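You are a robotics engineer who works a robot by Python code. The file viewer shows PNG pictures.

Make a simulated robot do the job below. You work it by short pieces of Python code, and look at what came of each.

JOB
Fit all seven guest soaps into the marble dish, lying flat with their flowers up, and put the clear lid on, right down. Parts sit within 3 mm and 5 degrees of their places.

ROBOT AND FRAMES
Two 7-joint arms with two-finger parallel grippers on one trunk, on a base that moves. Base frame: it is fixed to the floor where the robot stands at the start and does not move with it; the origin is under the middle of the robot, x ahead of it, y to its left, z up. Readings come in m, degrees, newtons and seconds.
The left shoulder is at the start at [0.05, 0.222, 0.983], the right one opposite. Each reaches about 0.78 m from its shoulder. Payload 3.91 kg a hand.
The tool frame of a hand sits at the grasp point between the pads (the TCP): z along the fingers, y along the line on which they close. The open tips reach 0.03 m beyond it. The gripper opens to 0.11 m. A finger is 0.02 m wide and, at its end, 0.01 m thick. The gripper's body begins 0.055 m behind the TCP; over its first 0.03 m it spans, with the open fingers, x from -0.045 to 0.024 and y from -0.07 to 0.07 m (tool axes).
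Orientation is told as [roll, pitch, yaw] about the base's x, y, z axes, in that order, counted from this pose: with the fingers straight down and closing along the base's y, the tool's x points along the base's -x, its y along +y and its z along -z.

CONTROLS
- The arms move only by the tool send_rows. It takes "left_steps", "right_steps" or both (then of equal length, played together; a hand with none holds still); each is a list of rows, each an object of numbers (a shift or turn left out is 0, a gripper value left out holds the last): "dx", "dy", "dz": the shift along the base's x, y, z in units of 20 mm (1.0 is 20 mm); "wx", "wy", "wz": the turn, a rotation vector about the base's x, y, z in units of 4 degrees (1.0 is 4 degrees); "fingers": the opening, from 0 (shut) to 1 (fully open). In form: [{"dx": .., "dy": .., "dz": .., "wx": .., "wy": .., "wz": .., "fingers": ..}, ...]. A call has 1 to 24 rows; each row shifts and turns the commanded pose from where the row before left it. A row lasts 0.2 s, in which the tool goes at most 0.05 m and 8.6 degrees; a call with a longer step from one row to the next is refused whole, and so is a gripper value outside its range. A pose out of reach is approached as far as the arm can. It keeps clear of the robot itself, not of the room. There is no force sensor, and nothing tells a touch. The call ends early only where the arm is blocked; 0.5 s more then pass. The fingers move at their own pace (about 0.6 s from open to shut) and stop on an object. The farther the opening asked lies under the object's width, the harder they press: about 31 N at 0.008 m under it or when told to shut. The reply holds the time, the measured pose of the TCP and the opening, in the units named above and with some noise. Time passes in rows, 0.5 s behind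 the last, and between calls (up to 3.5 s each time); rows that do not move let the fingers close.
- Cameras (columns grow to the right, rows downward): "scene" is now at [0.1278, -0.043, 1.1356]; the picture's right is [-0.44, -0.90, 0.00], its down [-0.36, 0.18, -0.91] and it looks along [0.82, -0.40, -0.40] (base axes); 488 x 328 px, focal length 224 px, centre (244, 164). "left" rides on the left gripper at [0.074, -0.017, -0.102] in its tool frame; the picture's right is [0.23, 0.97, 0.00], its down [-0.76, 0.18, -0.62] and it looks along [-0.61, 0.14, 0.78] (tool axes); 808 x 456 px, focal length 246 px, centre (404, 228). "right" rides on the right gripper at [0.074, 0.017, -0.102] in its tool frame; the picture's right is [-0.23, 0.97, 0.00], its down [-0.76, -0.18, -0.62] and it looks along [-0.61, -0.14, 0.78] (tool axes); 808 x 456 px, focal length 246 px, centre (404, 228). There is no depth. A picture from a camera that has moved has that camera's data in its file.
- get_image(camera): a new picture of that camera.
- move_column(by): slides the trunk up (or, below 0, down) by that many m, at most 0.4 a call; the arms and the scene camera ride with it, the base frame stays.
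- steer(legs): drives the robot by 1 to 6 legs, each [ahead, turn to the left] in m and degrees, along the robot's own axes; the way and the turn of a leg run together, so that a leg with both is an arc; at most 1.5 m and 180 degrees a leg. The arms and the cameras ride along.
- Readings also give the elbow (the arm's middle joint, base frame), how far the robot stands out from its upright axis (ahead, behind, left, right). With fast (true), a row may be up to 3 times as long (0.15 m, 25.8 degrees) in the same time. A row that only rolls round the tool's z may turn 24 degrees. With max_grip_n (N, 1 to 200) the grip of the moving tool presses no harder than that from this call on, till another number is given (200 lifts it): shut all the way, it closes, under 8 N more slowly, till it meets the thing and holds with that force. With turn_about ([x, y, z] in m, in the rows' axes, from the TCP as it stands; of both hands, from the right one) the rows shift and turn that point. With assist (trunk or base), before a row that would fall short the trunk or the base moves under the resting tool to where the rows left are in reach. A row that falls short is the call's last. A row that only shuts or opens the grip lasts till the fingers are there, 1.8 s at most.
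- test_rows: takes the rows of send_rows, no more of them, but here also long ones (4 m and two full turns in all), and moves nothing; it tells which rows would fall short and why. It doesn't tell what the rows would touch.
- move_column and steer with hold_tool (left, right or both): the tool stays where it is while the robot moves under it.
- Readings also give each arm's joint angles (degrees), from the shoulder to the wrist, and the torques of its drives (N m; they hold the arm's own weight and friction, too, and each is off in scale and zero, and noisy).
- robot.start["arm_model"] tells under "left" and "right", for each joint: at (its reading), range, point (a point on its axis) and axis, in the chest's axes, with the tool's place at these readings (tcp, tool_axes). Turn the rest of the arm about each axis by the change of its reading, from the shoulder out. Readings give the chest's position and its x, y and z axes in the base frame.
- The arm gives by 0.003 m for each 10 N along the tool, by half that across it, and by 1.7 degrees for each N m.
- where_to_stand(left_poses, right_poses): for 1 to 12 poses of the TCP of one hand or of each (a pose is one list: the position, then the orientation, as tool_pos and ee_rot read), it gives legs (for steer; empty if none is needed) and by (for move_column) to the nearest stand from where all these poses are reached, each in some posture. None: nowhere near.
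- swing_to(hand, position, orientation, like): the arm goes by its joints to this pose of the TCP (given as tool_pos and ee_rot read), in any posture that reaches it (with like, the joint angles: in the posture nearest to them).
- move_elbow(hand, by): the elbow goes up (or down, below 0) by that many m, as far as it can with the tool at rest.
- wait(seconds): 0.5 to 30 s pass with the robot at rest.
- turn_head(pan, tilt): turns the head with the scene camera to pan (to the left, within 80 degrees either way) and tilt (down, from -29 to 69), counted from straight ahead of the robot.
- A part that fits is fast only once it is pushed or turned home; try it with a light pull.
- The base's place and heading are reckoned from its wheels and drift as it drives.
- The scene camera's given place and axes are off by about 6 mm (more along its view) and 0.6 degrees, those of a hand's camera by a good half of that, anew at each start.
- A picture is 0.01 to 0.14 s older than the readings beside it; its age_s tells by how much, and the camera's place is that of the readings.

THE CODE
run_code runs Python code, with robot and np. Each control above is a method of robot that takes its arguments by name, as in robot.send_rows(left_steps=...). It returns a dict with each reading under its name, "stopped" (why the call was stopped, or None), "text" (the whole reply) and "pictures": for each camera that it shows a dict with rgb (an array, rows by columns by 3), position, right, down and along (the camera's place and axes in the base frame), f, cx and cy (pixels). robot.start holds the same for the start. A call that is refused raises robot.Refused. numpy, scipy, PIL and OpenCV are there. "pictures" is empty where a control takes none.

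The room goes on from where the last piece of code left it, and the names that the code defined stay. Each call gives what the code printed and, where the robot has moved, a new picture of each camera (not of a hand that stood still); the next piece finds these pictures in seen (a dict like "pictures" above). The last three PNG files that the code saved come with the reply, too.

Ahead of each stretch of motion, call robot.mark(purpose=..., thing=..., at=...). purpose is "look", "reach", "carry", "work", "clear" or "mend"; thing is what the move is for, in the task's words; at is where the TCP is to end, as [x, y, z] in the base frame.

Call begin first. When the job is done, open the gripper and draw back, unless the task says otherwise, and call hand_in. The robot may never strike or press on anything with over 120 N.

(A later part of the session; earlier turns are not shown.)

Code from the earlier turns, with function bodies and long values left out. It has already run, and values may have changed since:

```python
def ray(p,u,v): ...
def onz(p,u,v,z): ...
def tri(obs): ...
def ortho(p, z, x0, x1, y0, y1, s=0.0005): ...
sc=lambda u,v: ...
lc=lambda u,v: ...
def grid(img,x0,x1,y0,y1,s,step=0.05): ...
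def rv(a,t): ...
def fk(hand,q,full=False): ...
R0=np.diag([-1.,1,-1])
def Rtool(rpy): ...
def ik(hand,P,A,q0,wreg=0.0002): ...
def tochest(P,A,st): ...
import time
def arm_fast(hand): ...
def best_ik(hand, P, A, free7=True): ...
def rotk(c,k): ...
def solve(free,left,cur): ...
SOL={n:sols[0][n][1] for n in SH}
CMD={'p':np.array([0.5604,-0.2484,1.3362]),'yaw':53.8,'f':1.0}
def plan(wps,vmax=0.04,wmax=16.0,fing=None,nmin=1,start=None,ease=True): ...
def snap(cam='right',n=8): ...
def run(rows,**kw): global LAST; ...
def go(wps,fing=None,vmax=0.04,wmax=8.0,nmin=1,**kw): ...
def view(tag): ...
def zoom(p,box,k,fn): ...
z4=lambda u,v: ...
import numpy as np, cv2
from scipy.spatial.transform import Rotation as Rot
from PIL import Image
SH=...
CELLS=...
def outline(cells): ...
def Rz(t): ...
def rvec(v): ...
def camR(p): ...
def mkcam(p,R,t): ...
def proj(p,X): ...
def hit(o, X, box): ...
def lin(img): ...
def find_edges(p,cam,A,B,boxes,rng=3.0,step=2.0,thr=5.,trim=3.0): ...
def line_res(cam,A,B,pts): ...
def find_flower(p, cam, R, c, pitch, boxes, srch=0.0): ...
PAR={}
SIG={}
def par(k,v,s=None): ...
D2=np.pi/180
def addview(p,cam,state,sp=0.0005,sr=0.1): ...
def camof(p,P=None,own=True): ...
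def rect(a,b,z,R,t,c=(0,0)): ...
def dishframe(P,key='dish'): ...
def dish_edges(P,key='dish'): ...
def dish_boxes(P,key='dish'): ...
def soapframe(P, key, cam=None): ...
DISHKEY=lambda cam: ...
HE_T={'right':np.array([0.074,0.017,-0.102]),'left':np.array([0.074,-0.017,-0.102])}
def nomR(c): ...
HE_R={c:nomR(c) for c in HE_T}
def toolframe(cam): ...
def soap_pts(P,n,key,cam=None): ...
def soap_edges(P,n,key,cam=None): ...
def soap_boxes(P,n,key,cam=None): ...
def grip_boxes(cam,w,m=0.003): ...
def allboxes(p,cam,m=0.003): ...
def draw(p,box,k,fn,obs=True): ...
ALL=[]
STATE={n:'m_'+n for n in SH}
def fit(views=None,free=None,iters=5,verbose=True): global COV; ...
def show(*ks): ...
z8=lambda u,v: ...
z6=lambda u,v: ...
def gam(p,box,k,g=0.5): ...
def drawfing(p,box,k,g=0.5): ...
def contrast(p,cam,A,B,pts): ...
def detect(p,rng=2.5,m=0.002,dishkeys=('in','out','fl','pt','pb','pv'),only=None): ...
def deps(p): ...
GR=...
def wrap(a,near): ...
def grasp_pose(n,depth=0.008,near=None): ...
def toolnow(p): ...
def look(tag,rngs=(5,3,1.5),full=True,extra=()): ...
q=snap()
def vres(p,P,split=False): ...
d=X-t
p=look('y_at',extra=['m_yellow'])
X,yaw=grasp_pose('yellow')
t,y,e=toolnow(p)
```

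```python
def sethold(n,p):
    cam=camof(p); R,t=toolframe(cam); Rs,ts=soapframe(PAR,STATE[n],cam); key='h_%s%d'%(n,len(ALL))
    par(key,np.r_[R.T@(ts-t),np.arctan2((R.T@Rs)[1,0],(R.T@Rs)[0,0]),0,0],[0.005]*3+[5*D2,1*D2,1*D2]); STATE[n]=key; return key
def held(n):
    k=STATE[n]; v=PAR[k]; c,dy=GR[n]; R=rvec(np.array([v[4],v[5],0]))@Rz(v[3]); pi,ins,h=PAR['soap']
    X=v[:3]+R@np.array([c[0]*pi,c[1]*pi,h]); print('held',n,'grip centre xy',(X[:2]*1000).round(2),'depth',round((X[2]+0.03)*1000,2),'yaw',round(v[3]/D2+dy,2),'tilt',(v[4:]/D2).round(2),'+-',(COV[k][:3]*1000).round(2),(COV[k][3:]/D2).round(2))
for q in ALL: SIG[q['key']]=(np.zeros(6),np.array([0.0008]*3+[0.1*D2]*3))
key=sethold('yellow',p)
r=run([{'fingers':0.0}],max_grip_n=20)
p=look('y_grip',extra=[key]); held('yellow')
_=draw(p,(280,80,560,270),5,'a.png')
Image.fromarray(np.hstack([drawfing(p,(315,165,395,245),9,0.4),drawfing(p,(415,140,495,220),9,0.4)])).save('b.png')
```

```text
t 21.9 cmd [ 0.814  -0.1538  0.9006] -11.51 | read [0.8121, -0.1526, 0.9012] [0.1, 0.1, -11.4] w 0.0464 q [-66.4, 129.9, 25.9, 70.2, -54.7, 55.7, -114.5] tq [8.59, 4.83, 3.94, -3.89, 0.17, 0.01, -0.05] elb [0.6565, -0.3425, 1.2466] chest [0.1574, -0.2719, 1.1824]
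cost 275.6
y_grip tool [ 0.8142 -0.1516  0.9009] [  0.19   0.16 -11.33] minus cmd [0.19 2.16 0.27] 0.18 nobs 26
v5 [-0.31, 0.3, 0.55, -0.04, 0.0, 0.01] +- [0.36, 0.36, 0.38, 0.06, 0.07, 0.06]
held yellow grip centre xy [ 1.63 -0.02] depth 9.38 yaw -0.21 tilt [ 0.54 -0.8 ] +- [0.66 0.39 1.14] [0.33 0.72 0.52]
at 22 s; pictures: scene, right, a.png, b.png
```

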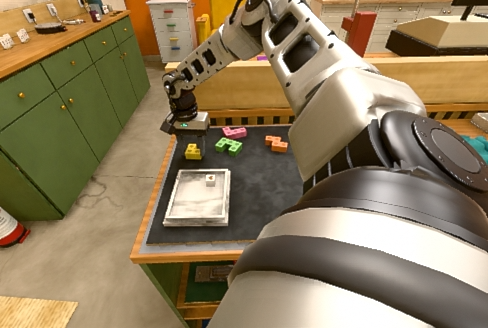

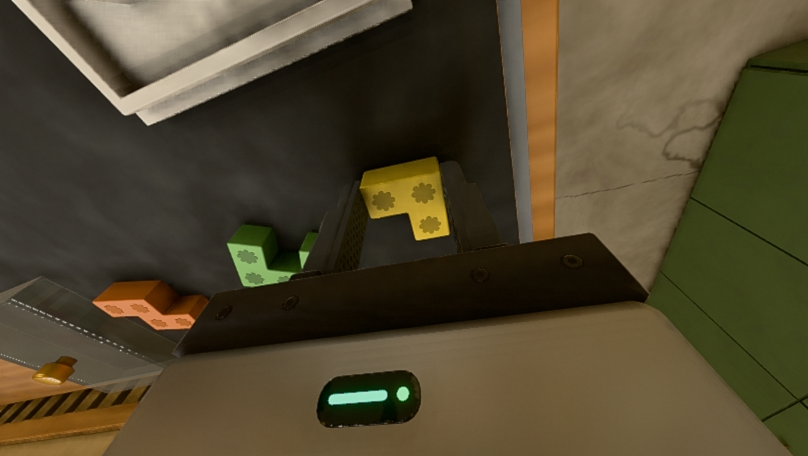

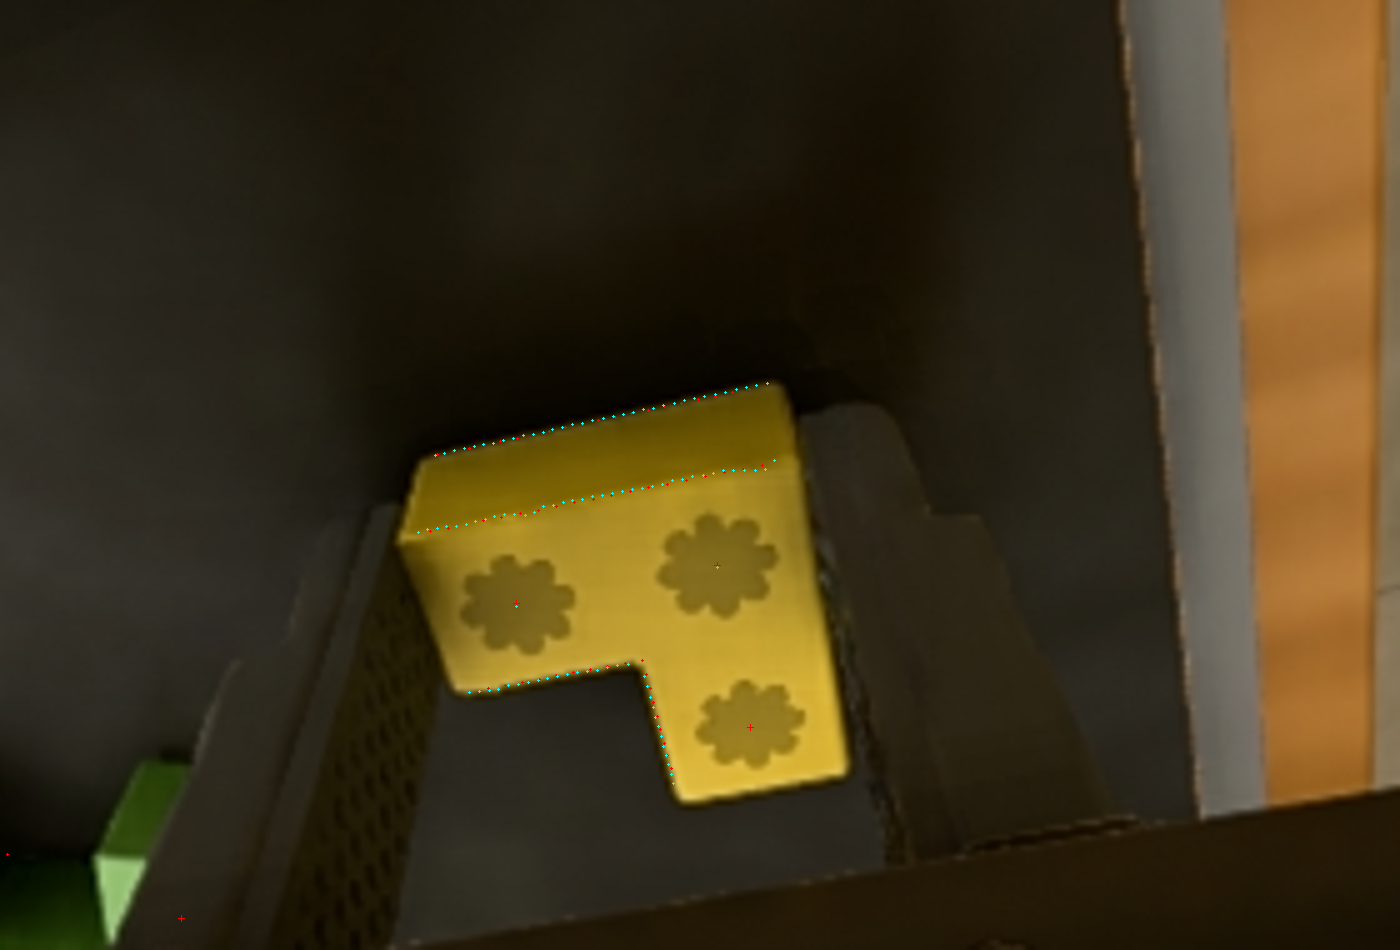

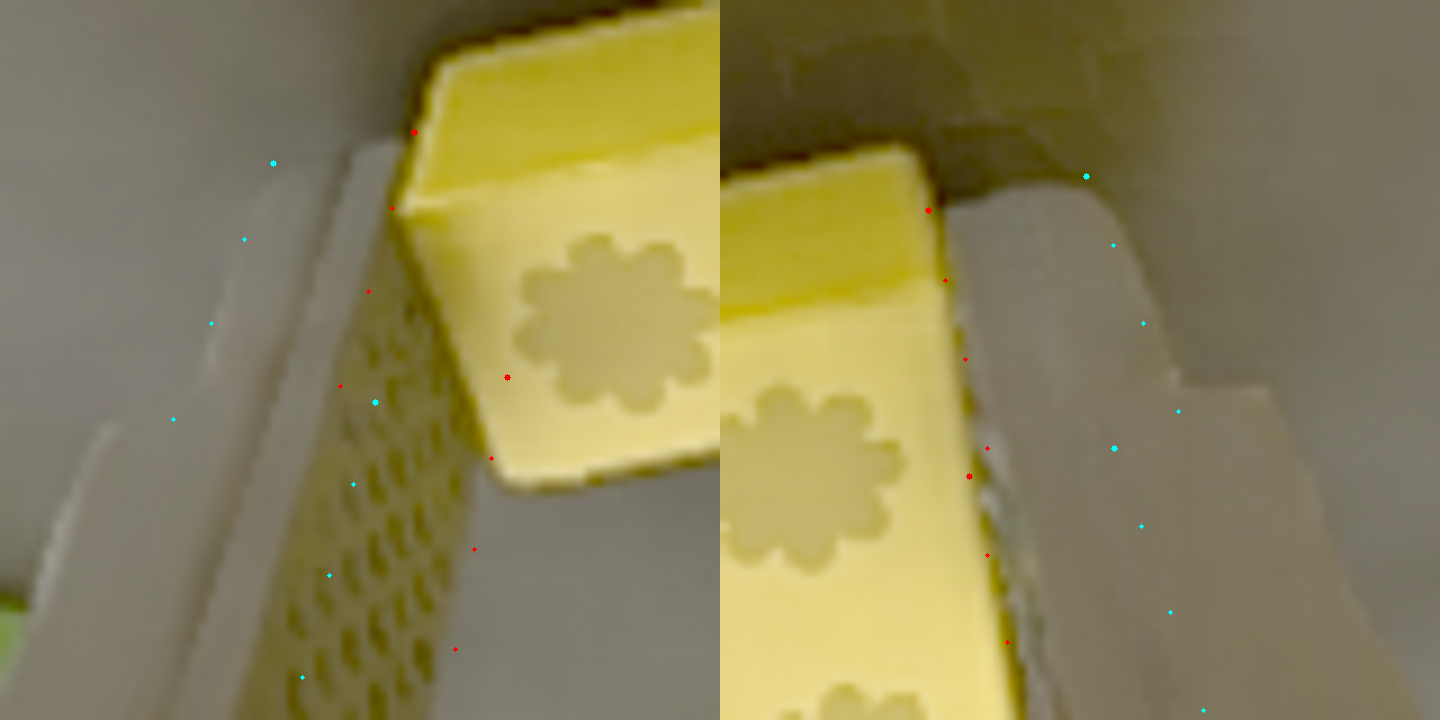

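```python
SIG['soap']=(np.array([0.024,0.0008,0.021]),np.array([0.00002,0.001,0.002]))
HEF={}
def toolframe(cam,he=None):
    c=cam['cam']; h=he if he is not None else cam.get('he',PAR['he_'+c]); Rc=np.stack([cam['right'],cam['down'],cam['along']],1)
    Rn=Rc@rvec(h[3:]).T; tn=cam['position']-Rn@h[:3]
    A=Rn@HE_R[c].T; return A@R0,tn-A@HE_T[c]
def soapframe(P,key,cam=None):
    v=P[key]
    if key[0]=='m': return Rz(v[2]),np.array([v[0],v[1],P['zmat'][0]])
    if key[0]=='d':
        R,t=dishframe(P,DISHKEY(cam)); return R@Rz(v[2]),t+R@np.array([v[0],v[1],0])+[0,0,P['dz'][1]]
    if key[0]=='h':
        R,t=toolframe(cam,HEF[key]); return R@rvec(np.array([v[4],v[5],0]))@Rz(v[3]),t+R@v[:3]
def grip_boxes(cam,w,m=0.001):
    R,t=toolframe(cam); A=np.array; m=min(m,0.001); w=w+0.001
    return [(R,t,A([-0.010-m,w/2-m,-0.030-m]),A([0.010+m,w/2+0.011+m,0.06])),(R,t,A([-0.010-m,-w/2-0.011-m,-0.030-m]),A([0.010+m,-w/2+m,0.06])),
            (R,t,A([-0.011-m,w/2,-0.010]),A([0.011+m,w/2+0.018+m,0.06])),(R,t,A([-0.011-m,-w/2-0.018-m,-0.010]),A([0.011+m,-w/2,0.06])),
            (R,t,A([-0.0245,-0.075,0.0545]),A([0.05,0.075,0.2]))]
cam=camof(p); R,t=toolframe(cam); print(proj(cam,t+np.array([[-0.0245,-0.05,0.0545],[-0.0245,0,0.0545],[-0.0245,0.05,0.0545]])@R.T))
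def sethold(n,p,sz=0.0002,stl=0.15):
    cam=camof(p); R,t=toolframe(cam); Rs,ts=soapframe(PAR,p['state'][n],cam); key='h_%s%d'%(n,len(ALL)); M=R.T@Rs
    a=np.arctan2(M[1,0],M[0,0]); tl=Rot.from_matrix(M@Rz(a).T).as_rotvec()
    par(key,np.r_[R.T@(ts-t),a,tl[:2]],[0.001,0.001,sz,1*D2,stl*D2,stl*D2]); HEF[key]=PAR['he_right'].copy(); STATE[n]=key; COV[key]=SIG[key][1]; return key
par('m_yellow2',PAR['m_yellow'],[0.01,0.01,0.1]); p['state']['yellow']='m_yellow2'; p['obs']=[]
for rng in (3,1.5): detect(p,rng=rng); fit([p],free={p['key'],'m_yellow2'},verbose=False)
for q in ALL: detect(q,rng=1.5)
fit(); show('m_yellow','m_yellow2','he_right','pad','soap','zmat','dz','dsize','post','dish','bias_right',*[q['key'] for q in ALL])
sethold('yellow',p); held('yellow')
_=draw(p,(280,80,560,270),5,'a.png')
```

```text
[[226.32217539 284.6740682 ]
 [380.59357331 259.63262489]
 [570.3333588  228.83392762]]
cost 317.8
m_yellow [841.88, -145.73, -11.42] +- [0.6, 0.44, 0.17]
m_yellow2 [841.91, -145.15, -11.52] +- [0.62, 0.44, 0.23]
he_right [1.32, 1.85, -0.12, -0.18, -0.02, -0.22] +- [0.25, 0.29, 1.02, 0.08, 0.08, 0.1]
pad [9.45, 1.15] +- [0.15, 0.33]
soap [24.01, 0.81, 21.01] +- [0.02, 0.04, 0.1]
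zmat [858.6] +- [1.02]
dz [882.69, 868.9, 870.33, 891.12] +- [0.99, 4.91, 1.01, 4.36]
dsize [72.66, 60.69, 5.53, 6.45] +- [0.12, 0.11, 0.05, 0.07]
post [37.09, -24.44, 11.54] +- [2.51, 0.89, 0.25]
dish [650.18, -177.25, -5.89] +- [0.57, 0.46, 0.12]
bias_right [473.02] +- [53.28]
v0 [0.56, -0.06, -0.46, 0.03, -0.03, -0.03] +- [0.65, 0.69, 0.62, 0.08, 0.07, 0.06]
v1 [-0.69, -0.35, -0.25, 0.09, 0.05, -0.02] +- [0.45, 0.47, 0.42, 0.07, 0.08, 0.07]
v2 [0.16, 0.13, -0.1, 0.01, 0.01, 0.0] +- [0.78, 0.78, 0.78, 0.1, 0.1, 0.1]
v3 [1.41, -0.57, -1.44, 0.03, -0.0, -0.01] +- [0.38, 0.36, 0.36, 0.05, 0.07, 0.05]
v4 [-0.38, 0.23, 0.81, -0.05, -0.01, 0.01] +- [0.37, 0.36, 0.36, 0.05, 0.07, 0.05]
v5 [-0.42, 0.23, 0.55, -0.09, 0.01, 0.02] +- [0.35, 0.35, 0.36, 0.06, 0.07, 0.05]
held yellow grip centre xy [ 2.01 -0.04] depth 8.72 yaw -0.2 tilt [-0.15 -0.16] +- [1.  1.  0.2] [1.   0.15 0.15]
at 22 s; pictures: a.png
```

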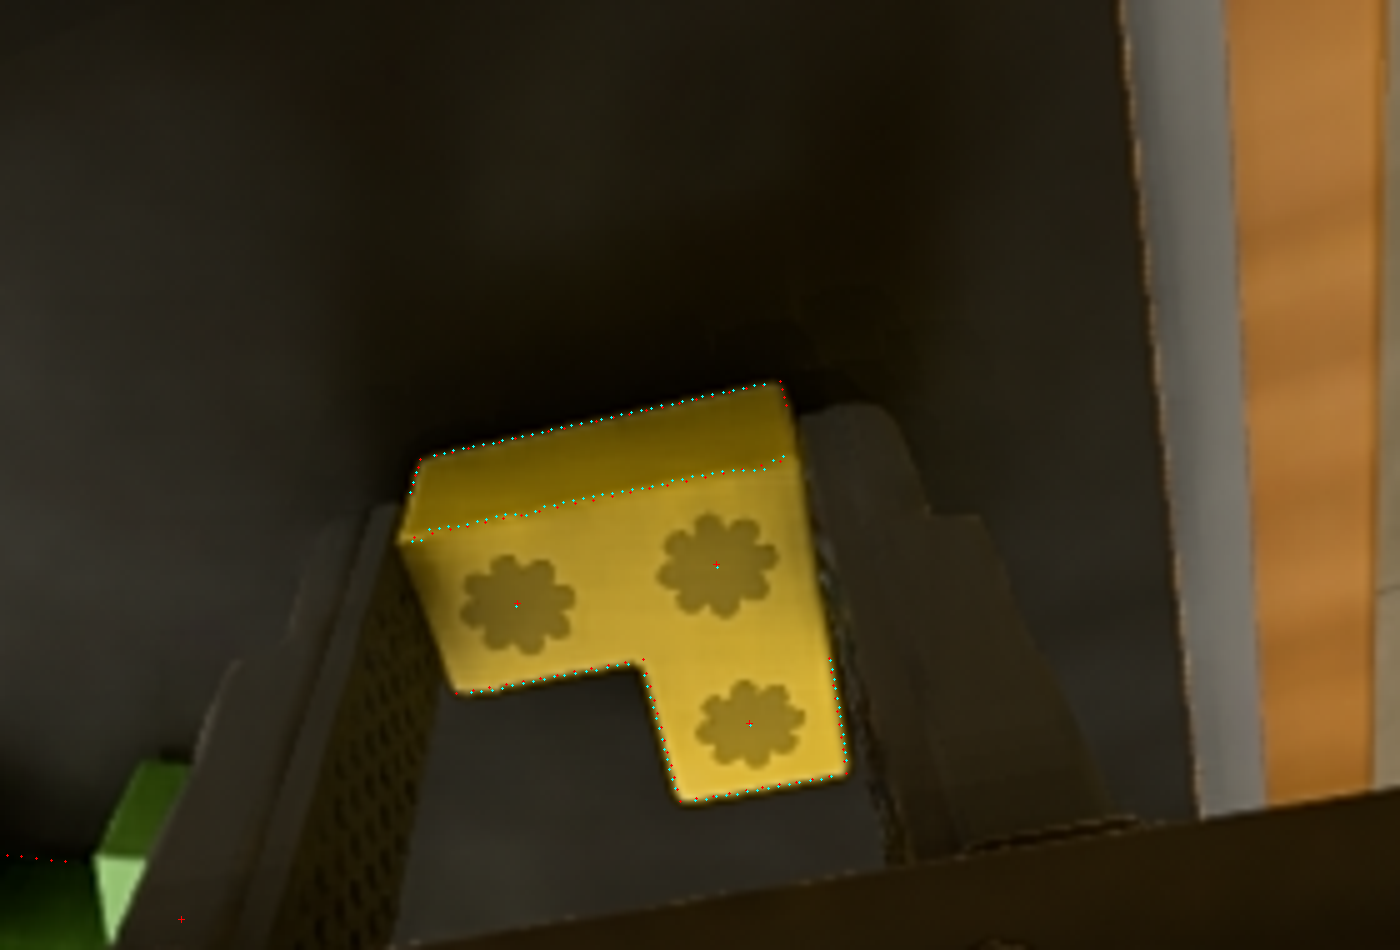

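```python
def target(n,bias=(0,0)):
    k,dx,dy=SOL[n]; pi=0.024
    return np.array([(dx+2.5)*pi+bias[0],(dy+2)*pi+bias[1],k*np.pi/2])
TG={n:target(n) for n in SH}
def place_pose(n,h,near):
    R,t=dishframe(PAR,STATE.get('dish','dish')); v=PAR[STATE[n]]; g=TG[n]
    X=t+R@np.array([g[0],g[1],0])+[0,0,PAR['dz'][1]+h]
    yaw=PAR[STATE.get('dish','dish')][2]+g[2]-v[3]
    return X-Rz(yaw)@v[:3],wrap(yaw/D2,near)
def err(n,p):
    """held soap against its place, in the dish frame; returns the tool shift and turn that remove it"""
    cam=camof(p); R,t=dishframe(PAR,DISHKEY(cam)); Rs,ts=soapframe(PAR,p['state'][n],cam); g=TG[n]; pi=0.024
    C=CELLS[n].mean(0)*pi; M=R.T@Rs
    c=R.T@(ts+Rs@np.r_[C,0]-t); cg=np.r_[g[:2],0]+Rz(g[2])@np.r_[C,0]
    da=wrap((np.arctan2(M[1,0],M[0,0])-g[2])/D2,0); hgt=c[2]-PAR['dz'][1]
    tl=np.degrees([-M[1,2],M[0,2]])
    print(n,'off (dish xy, mm)',((c-cg)[:2]*1000).round(2),'yaw',round(da,2),'height',round(hgt*1000,2),'tilt',tl.round(2))
    _,tt=toolframe(cam); cw=t+R@c
    d=R@np.r_[(cg-c)[:2],0]; d-=(Rz(-da*D2)-np.eye(3))@(cw-tt); d[2]=0
    return d,-da,hgt
SIG['dz']=(np.array([0.882,0.870,0.870,0.891]),np.full(4,0.01)); SIG['post']=(np.array([0.036,-0.024,0.0112]),np.array([0.0002,0.0002,0.002])); fit(); show('dz','post')
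X,yaw=place_pose('yellow',0.026,-96); print(X,yaw)
off=np.array([0,0.0015,0.0005])
robot.mark(purpose="carry",thing="yellow guest soap",at=(X-[0,0,0.026]).round(4).tolist())
p0=CMD['p'].copy(); y0=CMD['yaw']; Xc=X-off
go([(p0[0],p0[1],p0[2]+0.02,y0),(p0[0]-0.02,p0[1]-0.008,p0[2]+0.047,y0-15),(Xc[0]+0.012,Xc[1]+0.003,p0[2]+0.05,yaw+8),(*Xc,yaw)],vmax=0.025)
p=look('y_hover',extra=[STATE['yellow']]); held('yellow'); show('he_right','dz','post','dsize','dish'); d,da,h=err('yellow',p)
_=draw(p,(160,0,660,270),3,'a.png')
```

```text
cost 318.0
dz [882.71, 871.01, 870.35, 893.03] +- [0.99, 1.4, 1.0, 1.05]
post [36.0, -24.02, 11.44] +- [0.2, 0.16, 0.13]
[ 0.69821698 -0.18011085  0.93926302] -95.68882425518143
t 25.3 cmd [ 0.6982 -0.1816  0.9388] -95.69 | read [0.6976, -0.1808, 0.939] [0.2, 0.0, -95.6] w 0.0462 q [-38.0, 132.8, 3.2, 107.0, -61.1, 44.5, -9.4] tq [6.58, 7.69, 3.86, -3.03, 0.11, -0.12, -0.07] elb [0.6231, -0.3755, 1.3261] chest [0.1569, -0.272, 1.1808]
cost 408.1
y_hover tool [ 0.698  -0.1804  0.9398] [ 1.90e-01 -3.00e-02 -9.55e+01] minus cmd [-0.21  1.2   1.01] 0.19 nobs 53
v6 [-0.2, 0.5, -0.02, 0.04, 0.02, -0.03] +- [0.4, 0.36, 0.3, 0.07, 0.06, 0.05]
held yellow grip centre xy [2.09 0.14] depth 8.78 yaw -0.35 tilt [-0.13 -0.16] +- [0.15 0.09 0.18] [0.21 0.14 0.14]
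he_right [1.17, 1.87, -0.41, -0.19, 0.02, -0.24] +- [0.22, 0.25, 0.71, 0.06, 0.08, 0.09]
dz [883.04, 871.06, 870.72, 893.07] +- [0.73, 1.2, 0.75, 0.78]
post [36.08, -23.97, 11.4] +- [0.17, 0.15, 0.11]
dsize [72.57, 60.6, 5.54, 6.43] +- [0.11, 0.1, 0.04, 0.06]
dish [650.16, -177.61, -5.86] +- [0.37, 0.39, 0.12]
yellow off (dish xy, mm) [0.12 0.06] yaw 0.04 height 26.76 tilt [-0.2  -0.07]
at 25 s; pictures: scene, right, a.png
```

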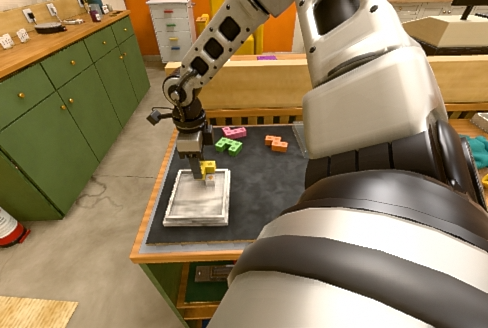

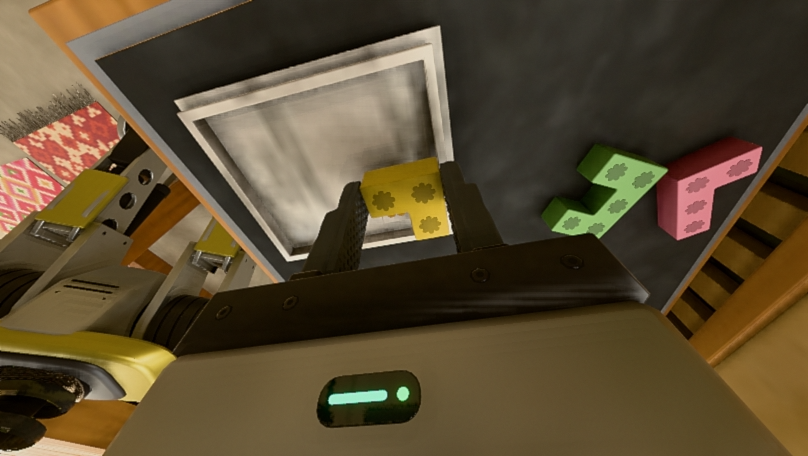

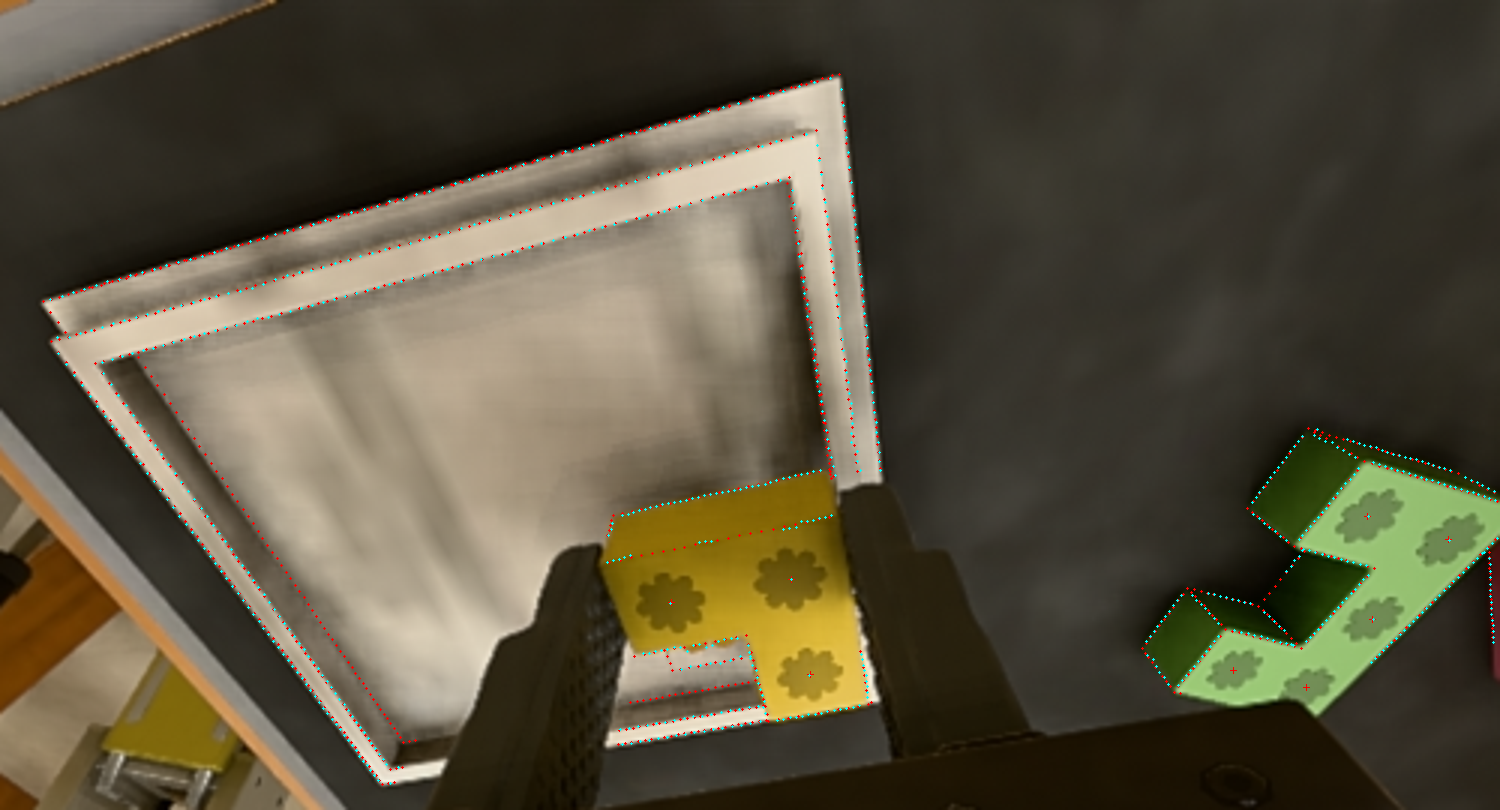

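```python
def step(n,p,hto,gain=1.0,vmax=0.007):
    d,da,h=err(n,p); d=d*gain; d[2]=hto-h
    return go([(*(CMD['p']+d),CMD['yaw']+da*gain)],vmax=vmax,nmin=2)
step('yellow',p,0.0135)
p=look('y_mid',extra=[STATE['yellow']],full=False); held('yellow'); d,da,h=err('yellow',p)
_=draw(p,(260,20,560,270),4,'a.png')
```

```text
yellow off (dish xy, mm) [0.12 0.06] yaw 0.04 height 26.76 tilt [-0.2  -0.07]
t 26.1 cmd [ 0.6981 -0.1817  0.9255] -95.73 | read [0.6968, -0.1804, 0.9253] [0.2, 0.0, -95.6] w 0.0462 q [-40.8, 133.0, 3.6, 106.4, -61.9, 42.5, -8.8] tq [7.14, 7.79, 3.82, -2.78, 0.12, -0.05, -0.09] elb [0.6267, -0.373, 1.3237] chest [0.1568, -0.2718, 1.1808]
y_mid tool [ 0.6979 -0.1803  0.9257] [ 1.700e-01 -7.000e-02 -9.545e+01] minus cmd [-0.22  1.38  0.24] 0.29 nobs 54
v7 [0.73, -0.87, -0.4, -0.03, 0.03, 0.05] +- [0.11, 0.16, 0.13, 0.06, 0.03, 0.01]
held yellow grip centre xy [2.27 0.24] depth 8.71 yaw 0.05 tilt [-0.14 -0.09] +- [0.15 0.09 0.17] [0.19 0.14 0.14]
yellow off (dish xy, mm) [0.13 0.02] yaw 0.49 height 12.67 tilt [-0.17 -0.05]
at 26 s; pictures: scene, right, a.png
```

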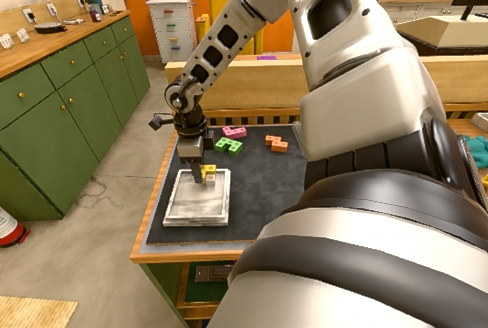

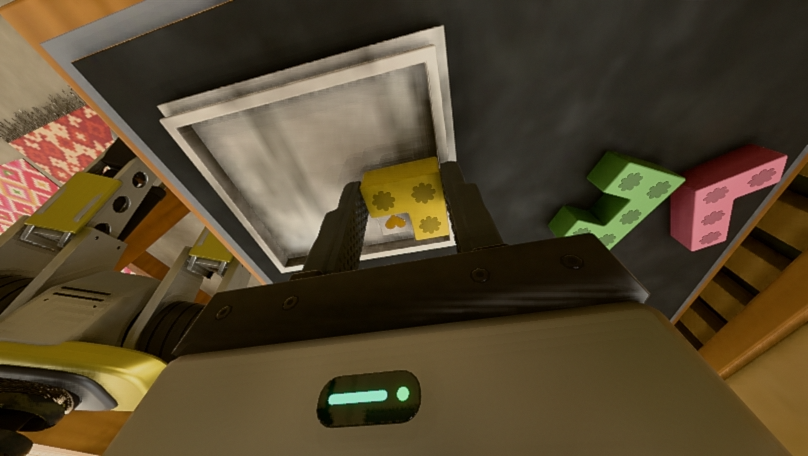

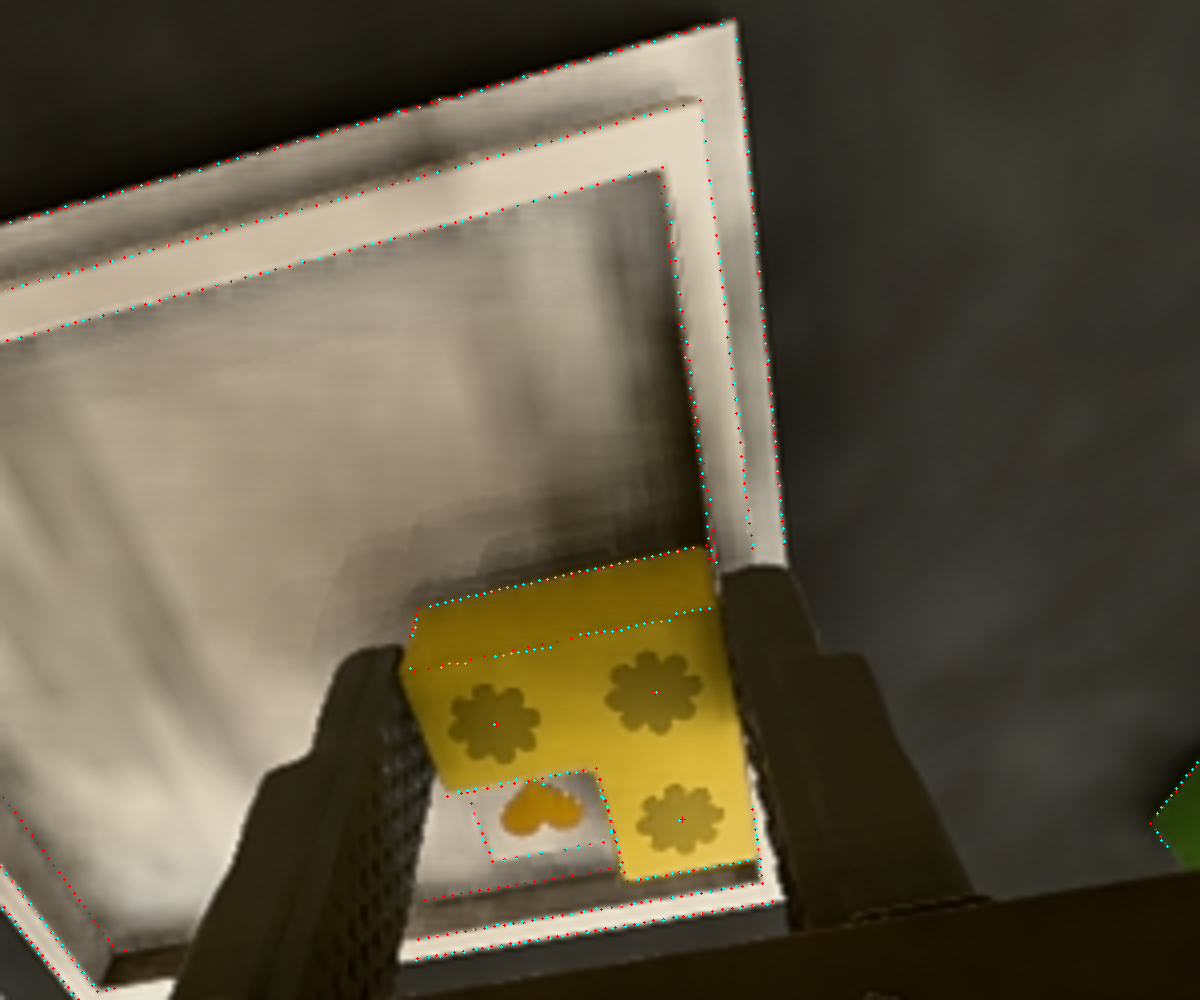

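```python
k=STATE['yellow']; SIG[k][0][3]=-0.15*D2; SIG[k][1][3]=0.1*D2; fit(iters=2); held('yellow')
step('yellow',p,-0.0002)
p=look('y_down',extra=[],full=False); d,da,h=err('yellow',p)
_=draw(p,(260,20,560,270),4,'a.png')
```

```text
cost 507.3
held yellow grip centre xy [2.18 0.2 ] depth 8.77 yaw -0.14 tilt [-0.13 -0.09] +- [0.14 0.07 0.17] [0.08 0.14 0.13]
yellow off (dish xy, mm) [0.06 0.1 ] yaw 0.31 height 12.72 tilt [-0.18 -0.06]
t 26.8 cmd [ 0.6981 -0.1817  0.9126] -96.04 | read [0.6977, -0.1804, 0.9143] [0.1, -0.1, -95.9] w 0.0462 q [-43.2, 133.1, 4.0, 105.7, -62.3, 40.9, -8.2] tq [5.97, 6.35, 3.12, -3.03, 0.0, -0.27, 0.05] elb [0.6315, -0.3655, 1.3145] chest [0.1565, -0.272, 1.1808]
y_down tool [ 0.6981 -0.1802  0.9145] [ 1.400e-01 -8.000e-02 -9.587e+01] minus cmd [0.01 1.56 1.88] 0.17 nobs 50
v8 [0.25, -1.23, -0.0, -0.11, -0.01, 0.01] +- [0.11, 0.15, 0.12, 0.06, 0.03, 0.01]
yellow off (dish xy, mm) [ 0.39 -0.05] yaw -0.11 height 1.34 tilt [-0.2 -0. ]
at 27 s; pictures: scene, right, a.png
```

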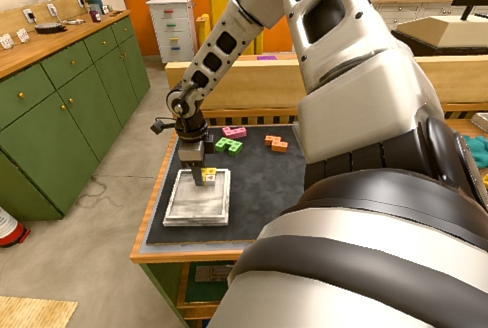

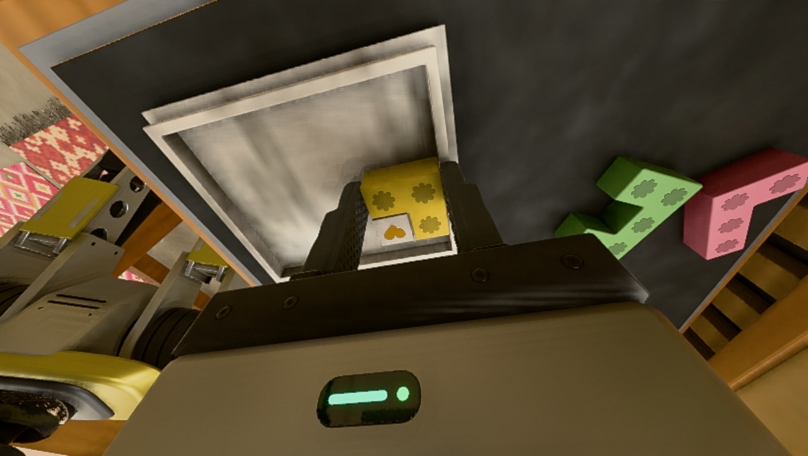

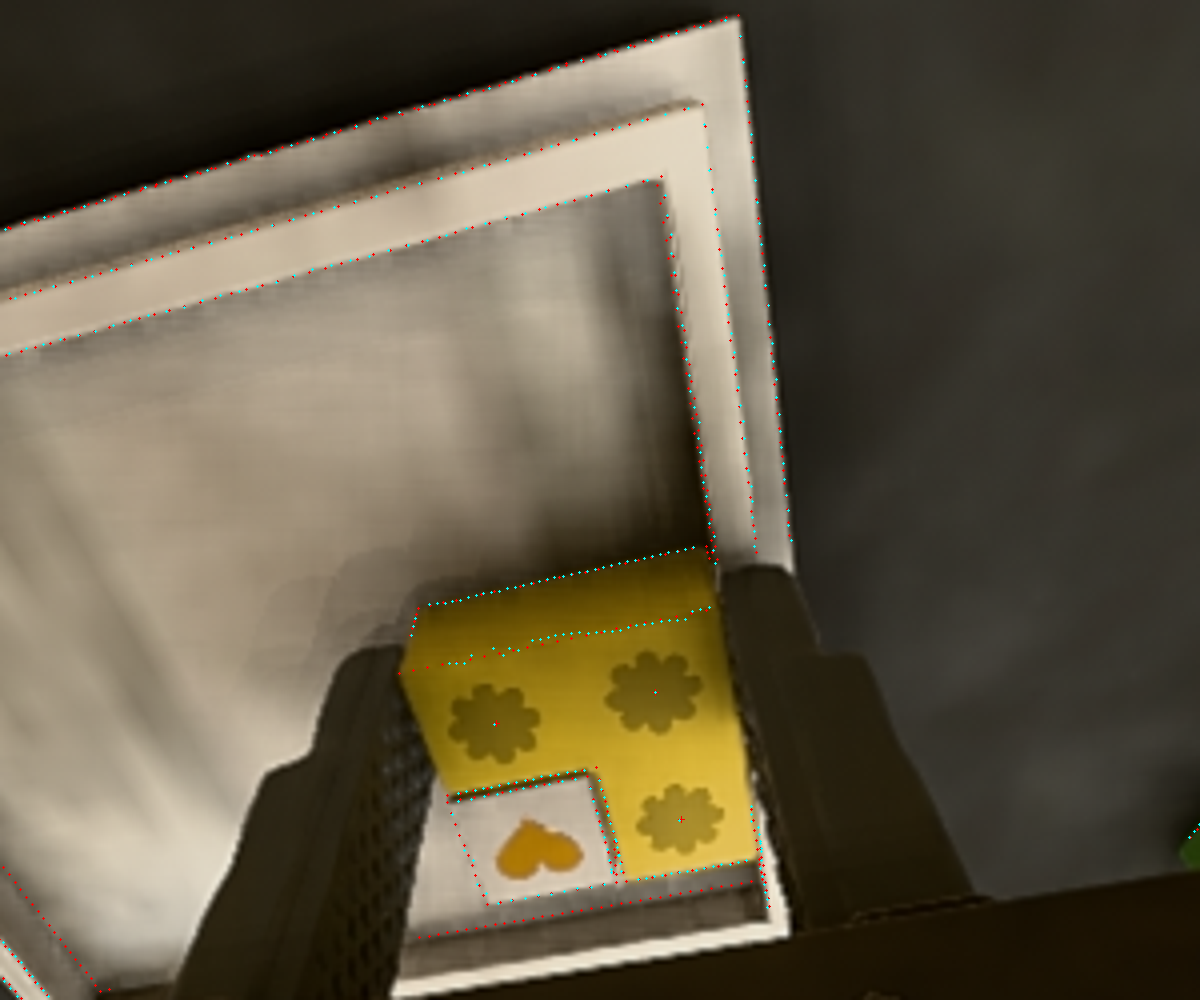

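```python
def release(n,wopen,dz=0.0):
    g=TG[n]; key='d_'+n; par(key,g,[0.002,0.002,3*D2]); STATE[n]=key; STATE['placed']=tuple(STATE.get('placed',()))+(n,)
    rows=([{'dz':dz/0.02}] if dz else [])+[{'fingers':wopen/0.11}]
    return run(rows)
def placed(*ns):
    for n in ns or STATE['placed']:
        v=PAR[STATE[n]]; g=TG0[n]; C=np.r_[CELLS[n].mean(0)*0.024,0]
        print(n,'placed off',((np.r_[v[:2],0]+Rz(v[2])@C-np.r_[g[:2],0]-Rz(g[2])@C)[:2]*1000).round(2),'yaw',round((v[2]-g[2])/D2,2))
TG0={n:target(n) for n in SH}
robot.mark(purpose="clear",thing="yellow guest soap",at=(CMD['p']+[0,0,0.04]).round(4).tolist())
release('yellow',0.054,dz=0.0012)
p=look('y_rel',extra=['d_yellow']); placed(); show('dz','post','dsize','dish','he_right','soap','zmat')
_=draw(p,(260,20,560,270),4,'a.png')
```

```text
t 27.5 cmd [ 0.6981 -0.1817  0.9138] -96.04 | read [0.6978, -0.1791, 0.9137] [0.1, -0.1, -95.9] w 0.0545 q [-43.3, 133.2, 4.1, 105.6, -62.3, 40.9, -8.2] tq [6.96, 7.55, 3.49, -2.72, 0.13, -0.06, 0.0] elb [0.6315, -0.3655, 1.3145] chest [0.1568, -0.2718, 1.1807]
cost 711.6
y_rel tool [ 0.6979 -0.1789  0.9143] [ 1.400e-01  2.000e-02 -9.584e+01] minus cmd [-0.16  2.79  0.51] 0.2 nobs 52
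v9 [0.51, 0.33, 0.15, 0.0, 0.01, -0.11] +- [0.25, 0.26, 0.23, 0.07, 0.05, 0.04]
yellow placed off [ 0.04 -0.63] yaw 0.04
dz [883.34, 871.73, 871.06, 893.47] +- [0.59, 0.66, 0.61, 0.61]
post [36.07, -23.98, 11.23] +- [0.08, 0.13, 0.05]
dsize [72.5, 60.57, 5.54, 6.37] +- [0.1, 0.08, 0.04, 0.05]
dish [649.94, -177.0, -5.92] +- [0.25, 0.32, 0.11]
he_right [1.38, 1.78, -0.57, -0.22, -0.03, -0.2] +- [0.2, 0.22, 0.57, 0.05, 0.07, 0.09]
soap [24.02, 0.85, 20.99] +- [0.02, 0.02, 0.06]
zmat [859.47] +- [0.6]
at 28 s; pictures: scene, right, a.png
```

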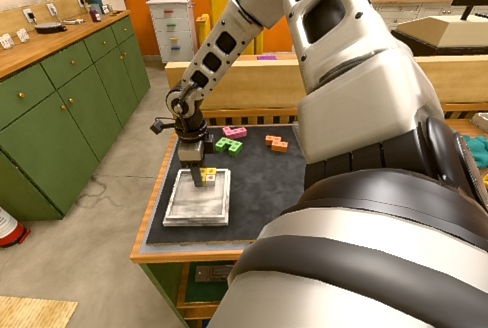

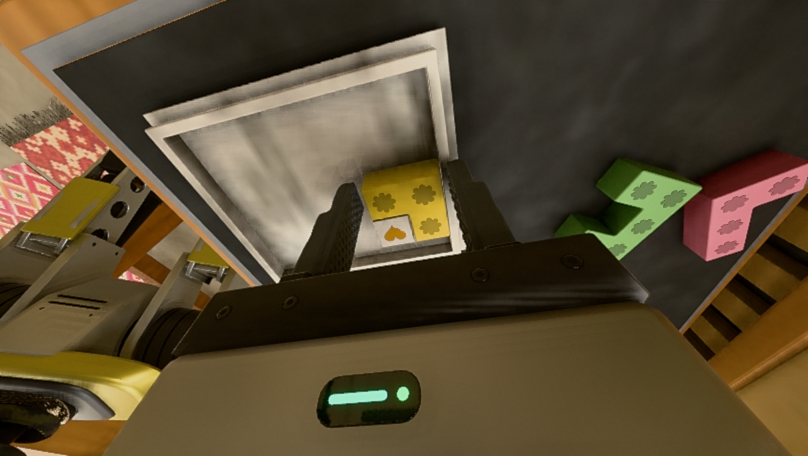

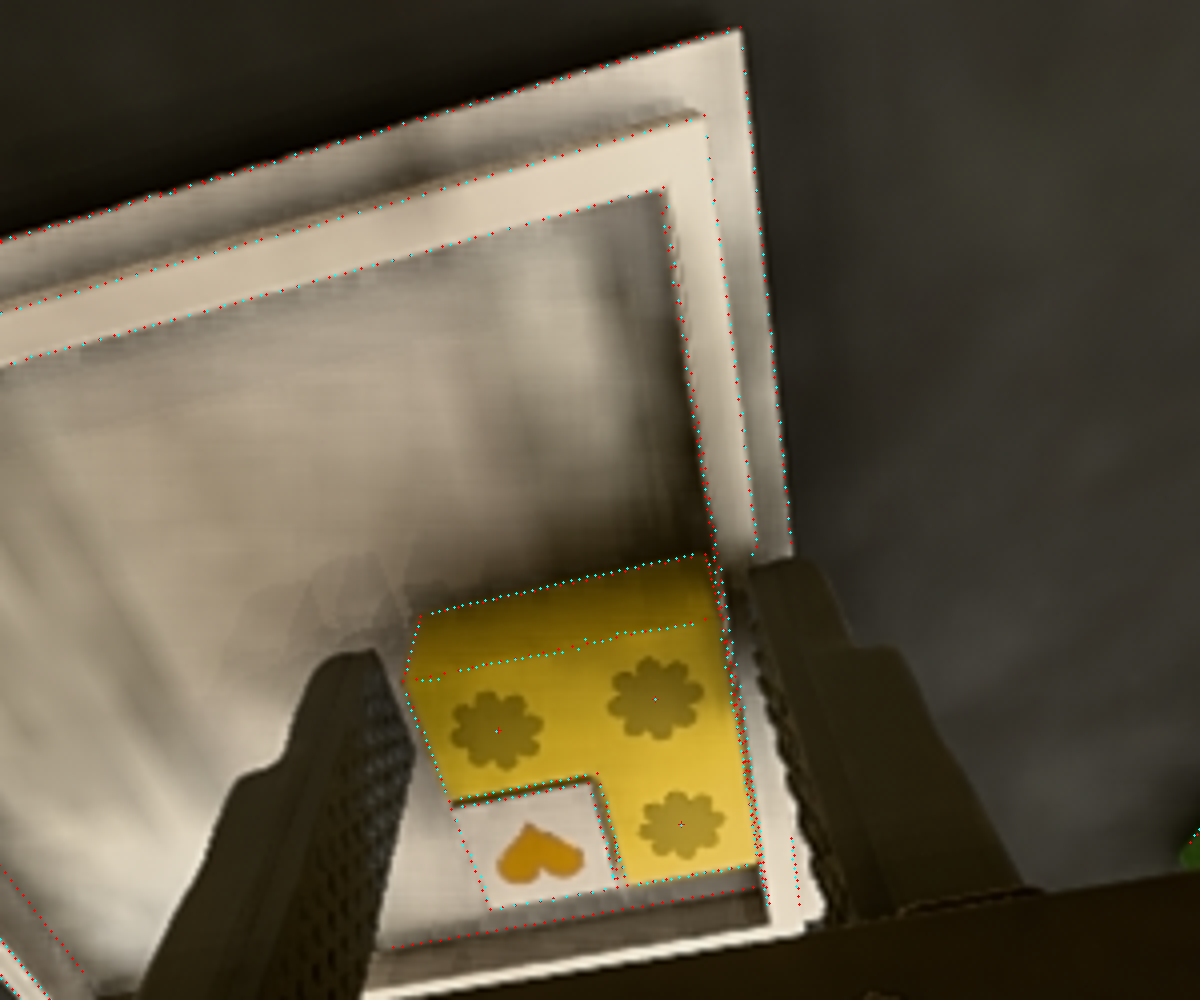

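```python
LIN=[([('dz',3,1),('dz',1,-1),('soap',2,-1)],0.0,0.00015)]
def fit(views=None,free=None,iters=5,verbose=True):
    views=[p for p in (views or ALL) if p['obs']]
    keys=sorted(set().union(*[deps(p) for p in views]))
    if free is not None: keys=[k for k in keys if k in free]
    off={}; n=0
    for k in keys: off[k]=n; n+=len(PAR[k])
    for it in range(iters):
        H=np.zeros((n,n)); g=np.zeros(n); cost=0
        for p in views:
            r=vres(p,PAR); ks=[k for k in deps(p) if k in off]; idx=[]; J=[]
            if it==0 or it%2==0 or len(views)==1:
                for k in ks:
                    for i in range(len(PAR[k])):
                        P=dict(PAR); P[k]=PAR[k].copy(); P[k][i]+=1e-6
                        J.append((vres(p,P)-r)/1e-6); idx.append(off[k]+i)
                p['_J']=(J,idx)
            J,idx=p['_J']
            if not J: continue
            J=np.array(J).T; w=1/(1+(r/(1.0 if (it or len(views)>1) else 2.0))**2)
            H[np.ix_(idx,idx)]+=J.T@(J*w[:,None]); g[idx]+=J.T@(w*r); cost+=np.log1p(r**2).sum()
        for k in keys:
            m,s=SIG[k]; sl=np.arange(off[k],off[k]+len(m)); H[sl,sl]+=1/s**2; g[sl]+=(PAR[k]-m)/s**2
        for terms,val,s in LIN:
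            a=np.zeros(n); r=(sum(PAR[k][i]*c for k,i,c in terms)-val)/s
            for k,i,c in terms:
                if k in off: a[off[k]+i]=c/s
            H+=np.outer(a,a); g+=a*r
        dx=-np.linalg.solve(H,g)
        for k in keys: PAR[k]=PAR[k]+dx[off[k]:off[k]+len(PAR[k])]
    C=np.sqrt(np.diag(np.linalg.inv(H))); COV.update({k:C[off[k]:off[k]+len(PAR[k])] for k in keys})
    if verbose: print('cost',round(cost,1))
t0=time.time(); fit(iters=4); print(time.time()-t0); placed(); show('dz')
GR['white']=((-0.5,-0.5),-90)
X,yaw=grasp_pose('white',depth=0.0085); print(X,yaw)
p0=CMD['p'].copy(); y0=CMD['yaw']; Xc=X+[0,0,0.032]-np.array([0,0.0015,0.0005])
wps=[(p0[0],p0[1],p0[2]+0.016,y0),(p0[0]+0.003,p0[1]-0.03,p0[2]+0.042,y0+1),(Xc[0]-0.008,Xc[1]+0.05,0.958,yaw-2),(*Xc,yaw)]
rows,Q=plan(wps,vmax=0.04,wmax=8)
for i,r_ in enumerate(rows):
    if Q[i][2]>p0[2]+0.012 or i>3: r_['fingers']=0.58
print(len(rows),Q.round(3)[:6],robot.test_rows(right_steps=rows)['text'])
```

```text
cost 710.1
5.403273820877075
yellow placed off [ 0.13 -0.29] yaw 0.02
dz [883.29, 872.23, 870.99, 893.31] +- [0.59, 0.61, 0.61, 0.6]
[ 0.76688252 -0.66763483  0.90197249] -78.26184487769879
15 [[  0.698  -0.182   0.914 -96.045]
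 [  0.698  -0.182   0.929 -96.045]
 [  0.7    -0.203   0.954 -95.325]
 [  0.704  -0.237   0.956 -94.162]
 [  0.708  -0.273   0.957 -92.926]
 [  0.713  -0.311   0.957 -91.604]] every row is in reach
at 28 s; pictures: scene
```

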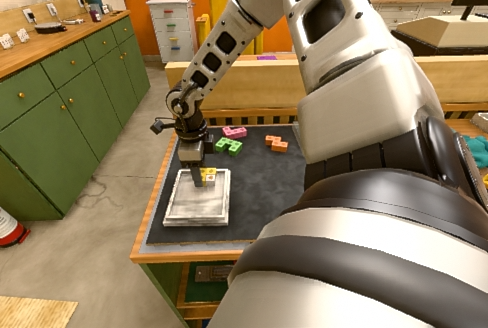

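```python
def travel(X,yaw,zc,up=(0.006,0.014),fing=None,vmax=0.04,wmax=8.2,via=(),test=False,down=0.0):
    """straight up, then one flowing path at height zc to X"""
    p0=CMD['p']+[0,0,sum(up)]; y0=CMD['yaw']; X=np.array(X)
    rows=[{'dz':u/0.02} for u in up]
    L=np.linalg.norm((X-p0)[:2]); f=min(0.25,0.035/L)
    W=[(*(p0+(X-p0)*f)[:2],max(zc,p0[2]),y0+(yaw-y0)*f)]+list(via)+[(*(p0+(X-p0)*(1-f))[:2],max(zc,X[2]),y0+(yaw-y0)*(1-f)),(*X,yaw)]
    r2,Q=plan(W,vmax=vmax,wmax=wmax,fing=fing,start={'p':p0,'yaw':y0})
    rows+=r2
    if test:
        if len(rows)>24:
            m=[{k:rows[i].get(k,0)+(rows[i+1].get(k,0) if i+1<len(rows) else 0) for k in('dx','dy','dz','wz')} for i in range(0,len(rows),2)]
        else: m=rows
        print(len(rows),robot.test_rows(right_steps=m)['text']); return rows
    return run(rows)
robot.mark(purpose="reach",thing="white guest soap",at=X.round(4).tolist())
travel(Xc,yaw,0.955,fing=0.58)
p=look('w_pre',rngs=(7,4,2,1.5),extra=['m_white']); show('m_white')
_=draw(p,(200,0,600,260),4,'a.png')
```

```text
t 31.2 cmd [ 0.7669 -0.6691  0.9335] -78.26 | read [0.7676, -0.6664, 0.9341] [0.2, 0.2, -78.0] w 0.0632 q [43.6, 119.3, -99.6, 68.5, -43.5, 56.1, -116.0] tq [-1.64, 14.47, 3.72, -4.76, 0.06, -0.11, 0.01] elb [0.5298, -0.5965, 1.2712] chest [0.1569, -0.2718, 1.1811]
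cost 764.3
w_pre tool [ 0.7678 -0.6659  0.9331] [  0.23   0.26 -77.97] minus cmd [ 0.88  3.19 -0.37] 0.29 nobs 33
v10 [0.26, 0.43, -0.39, 0.05, -0.01, 0.01] +- [0.45, 0.39, 0.3, 0.08, 0.07, 0.08]
m_white [774.86, -654.08, 11.24] +- [0.49, 0.49, 0.2]
at 31 s; pictures: scene, right, a.png
```

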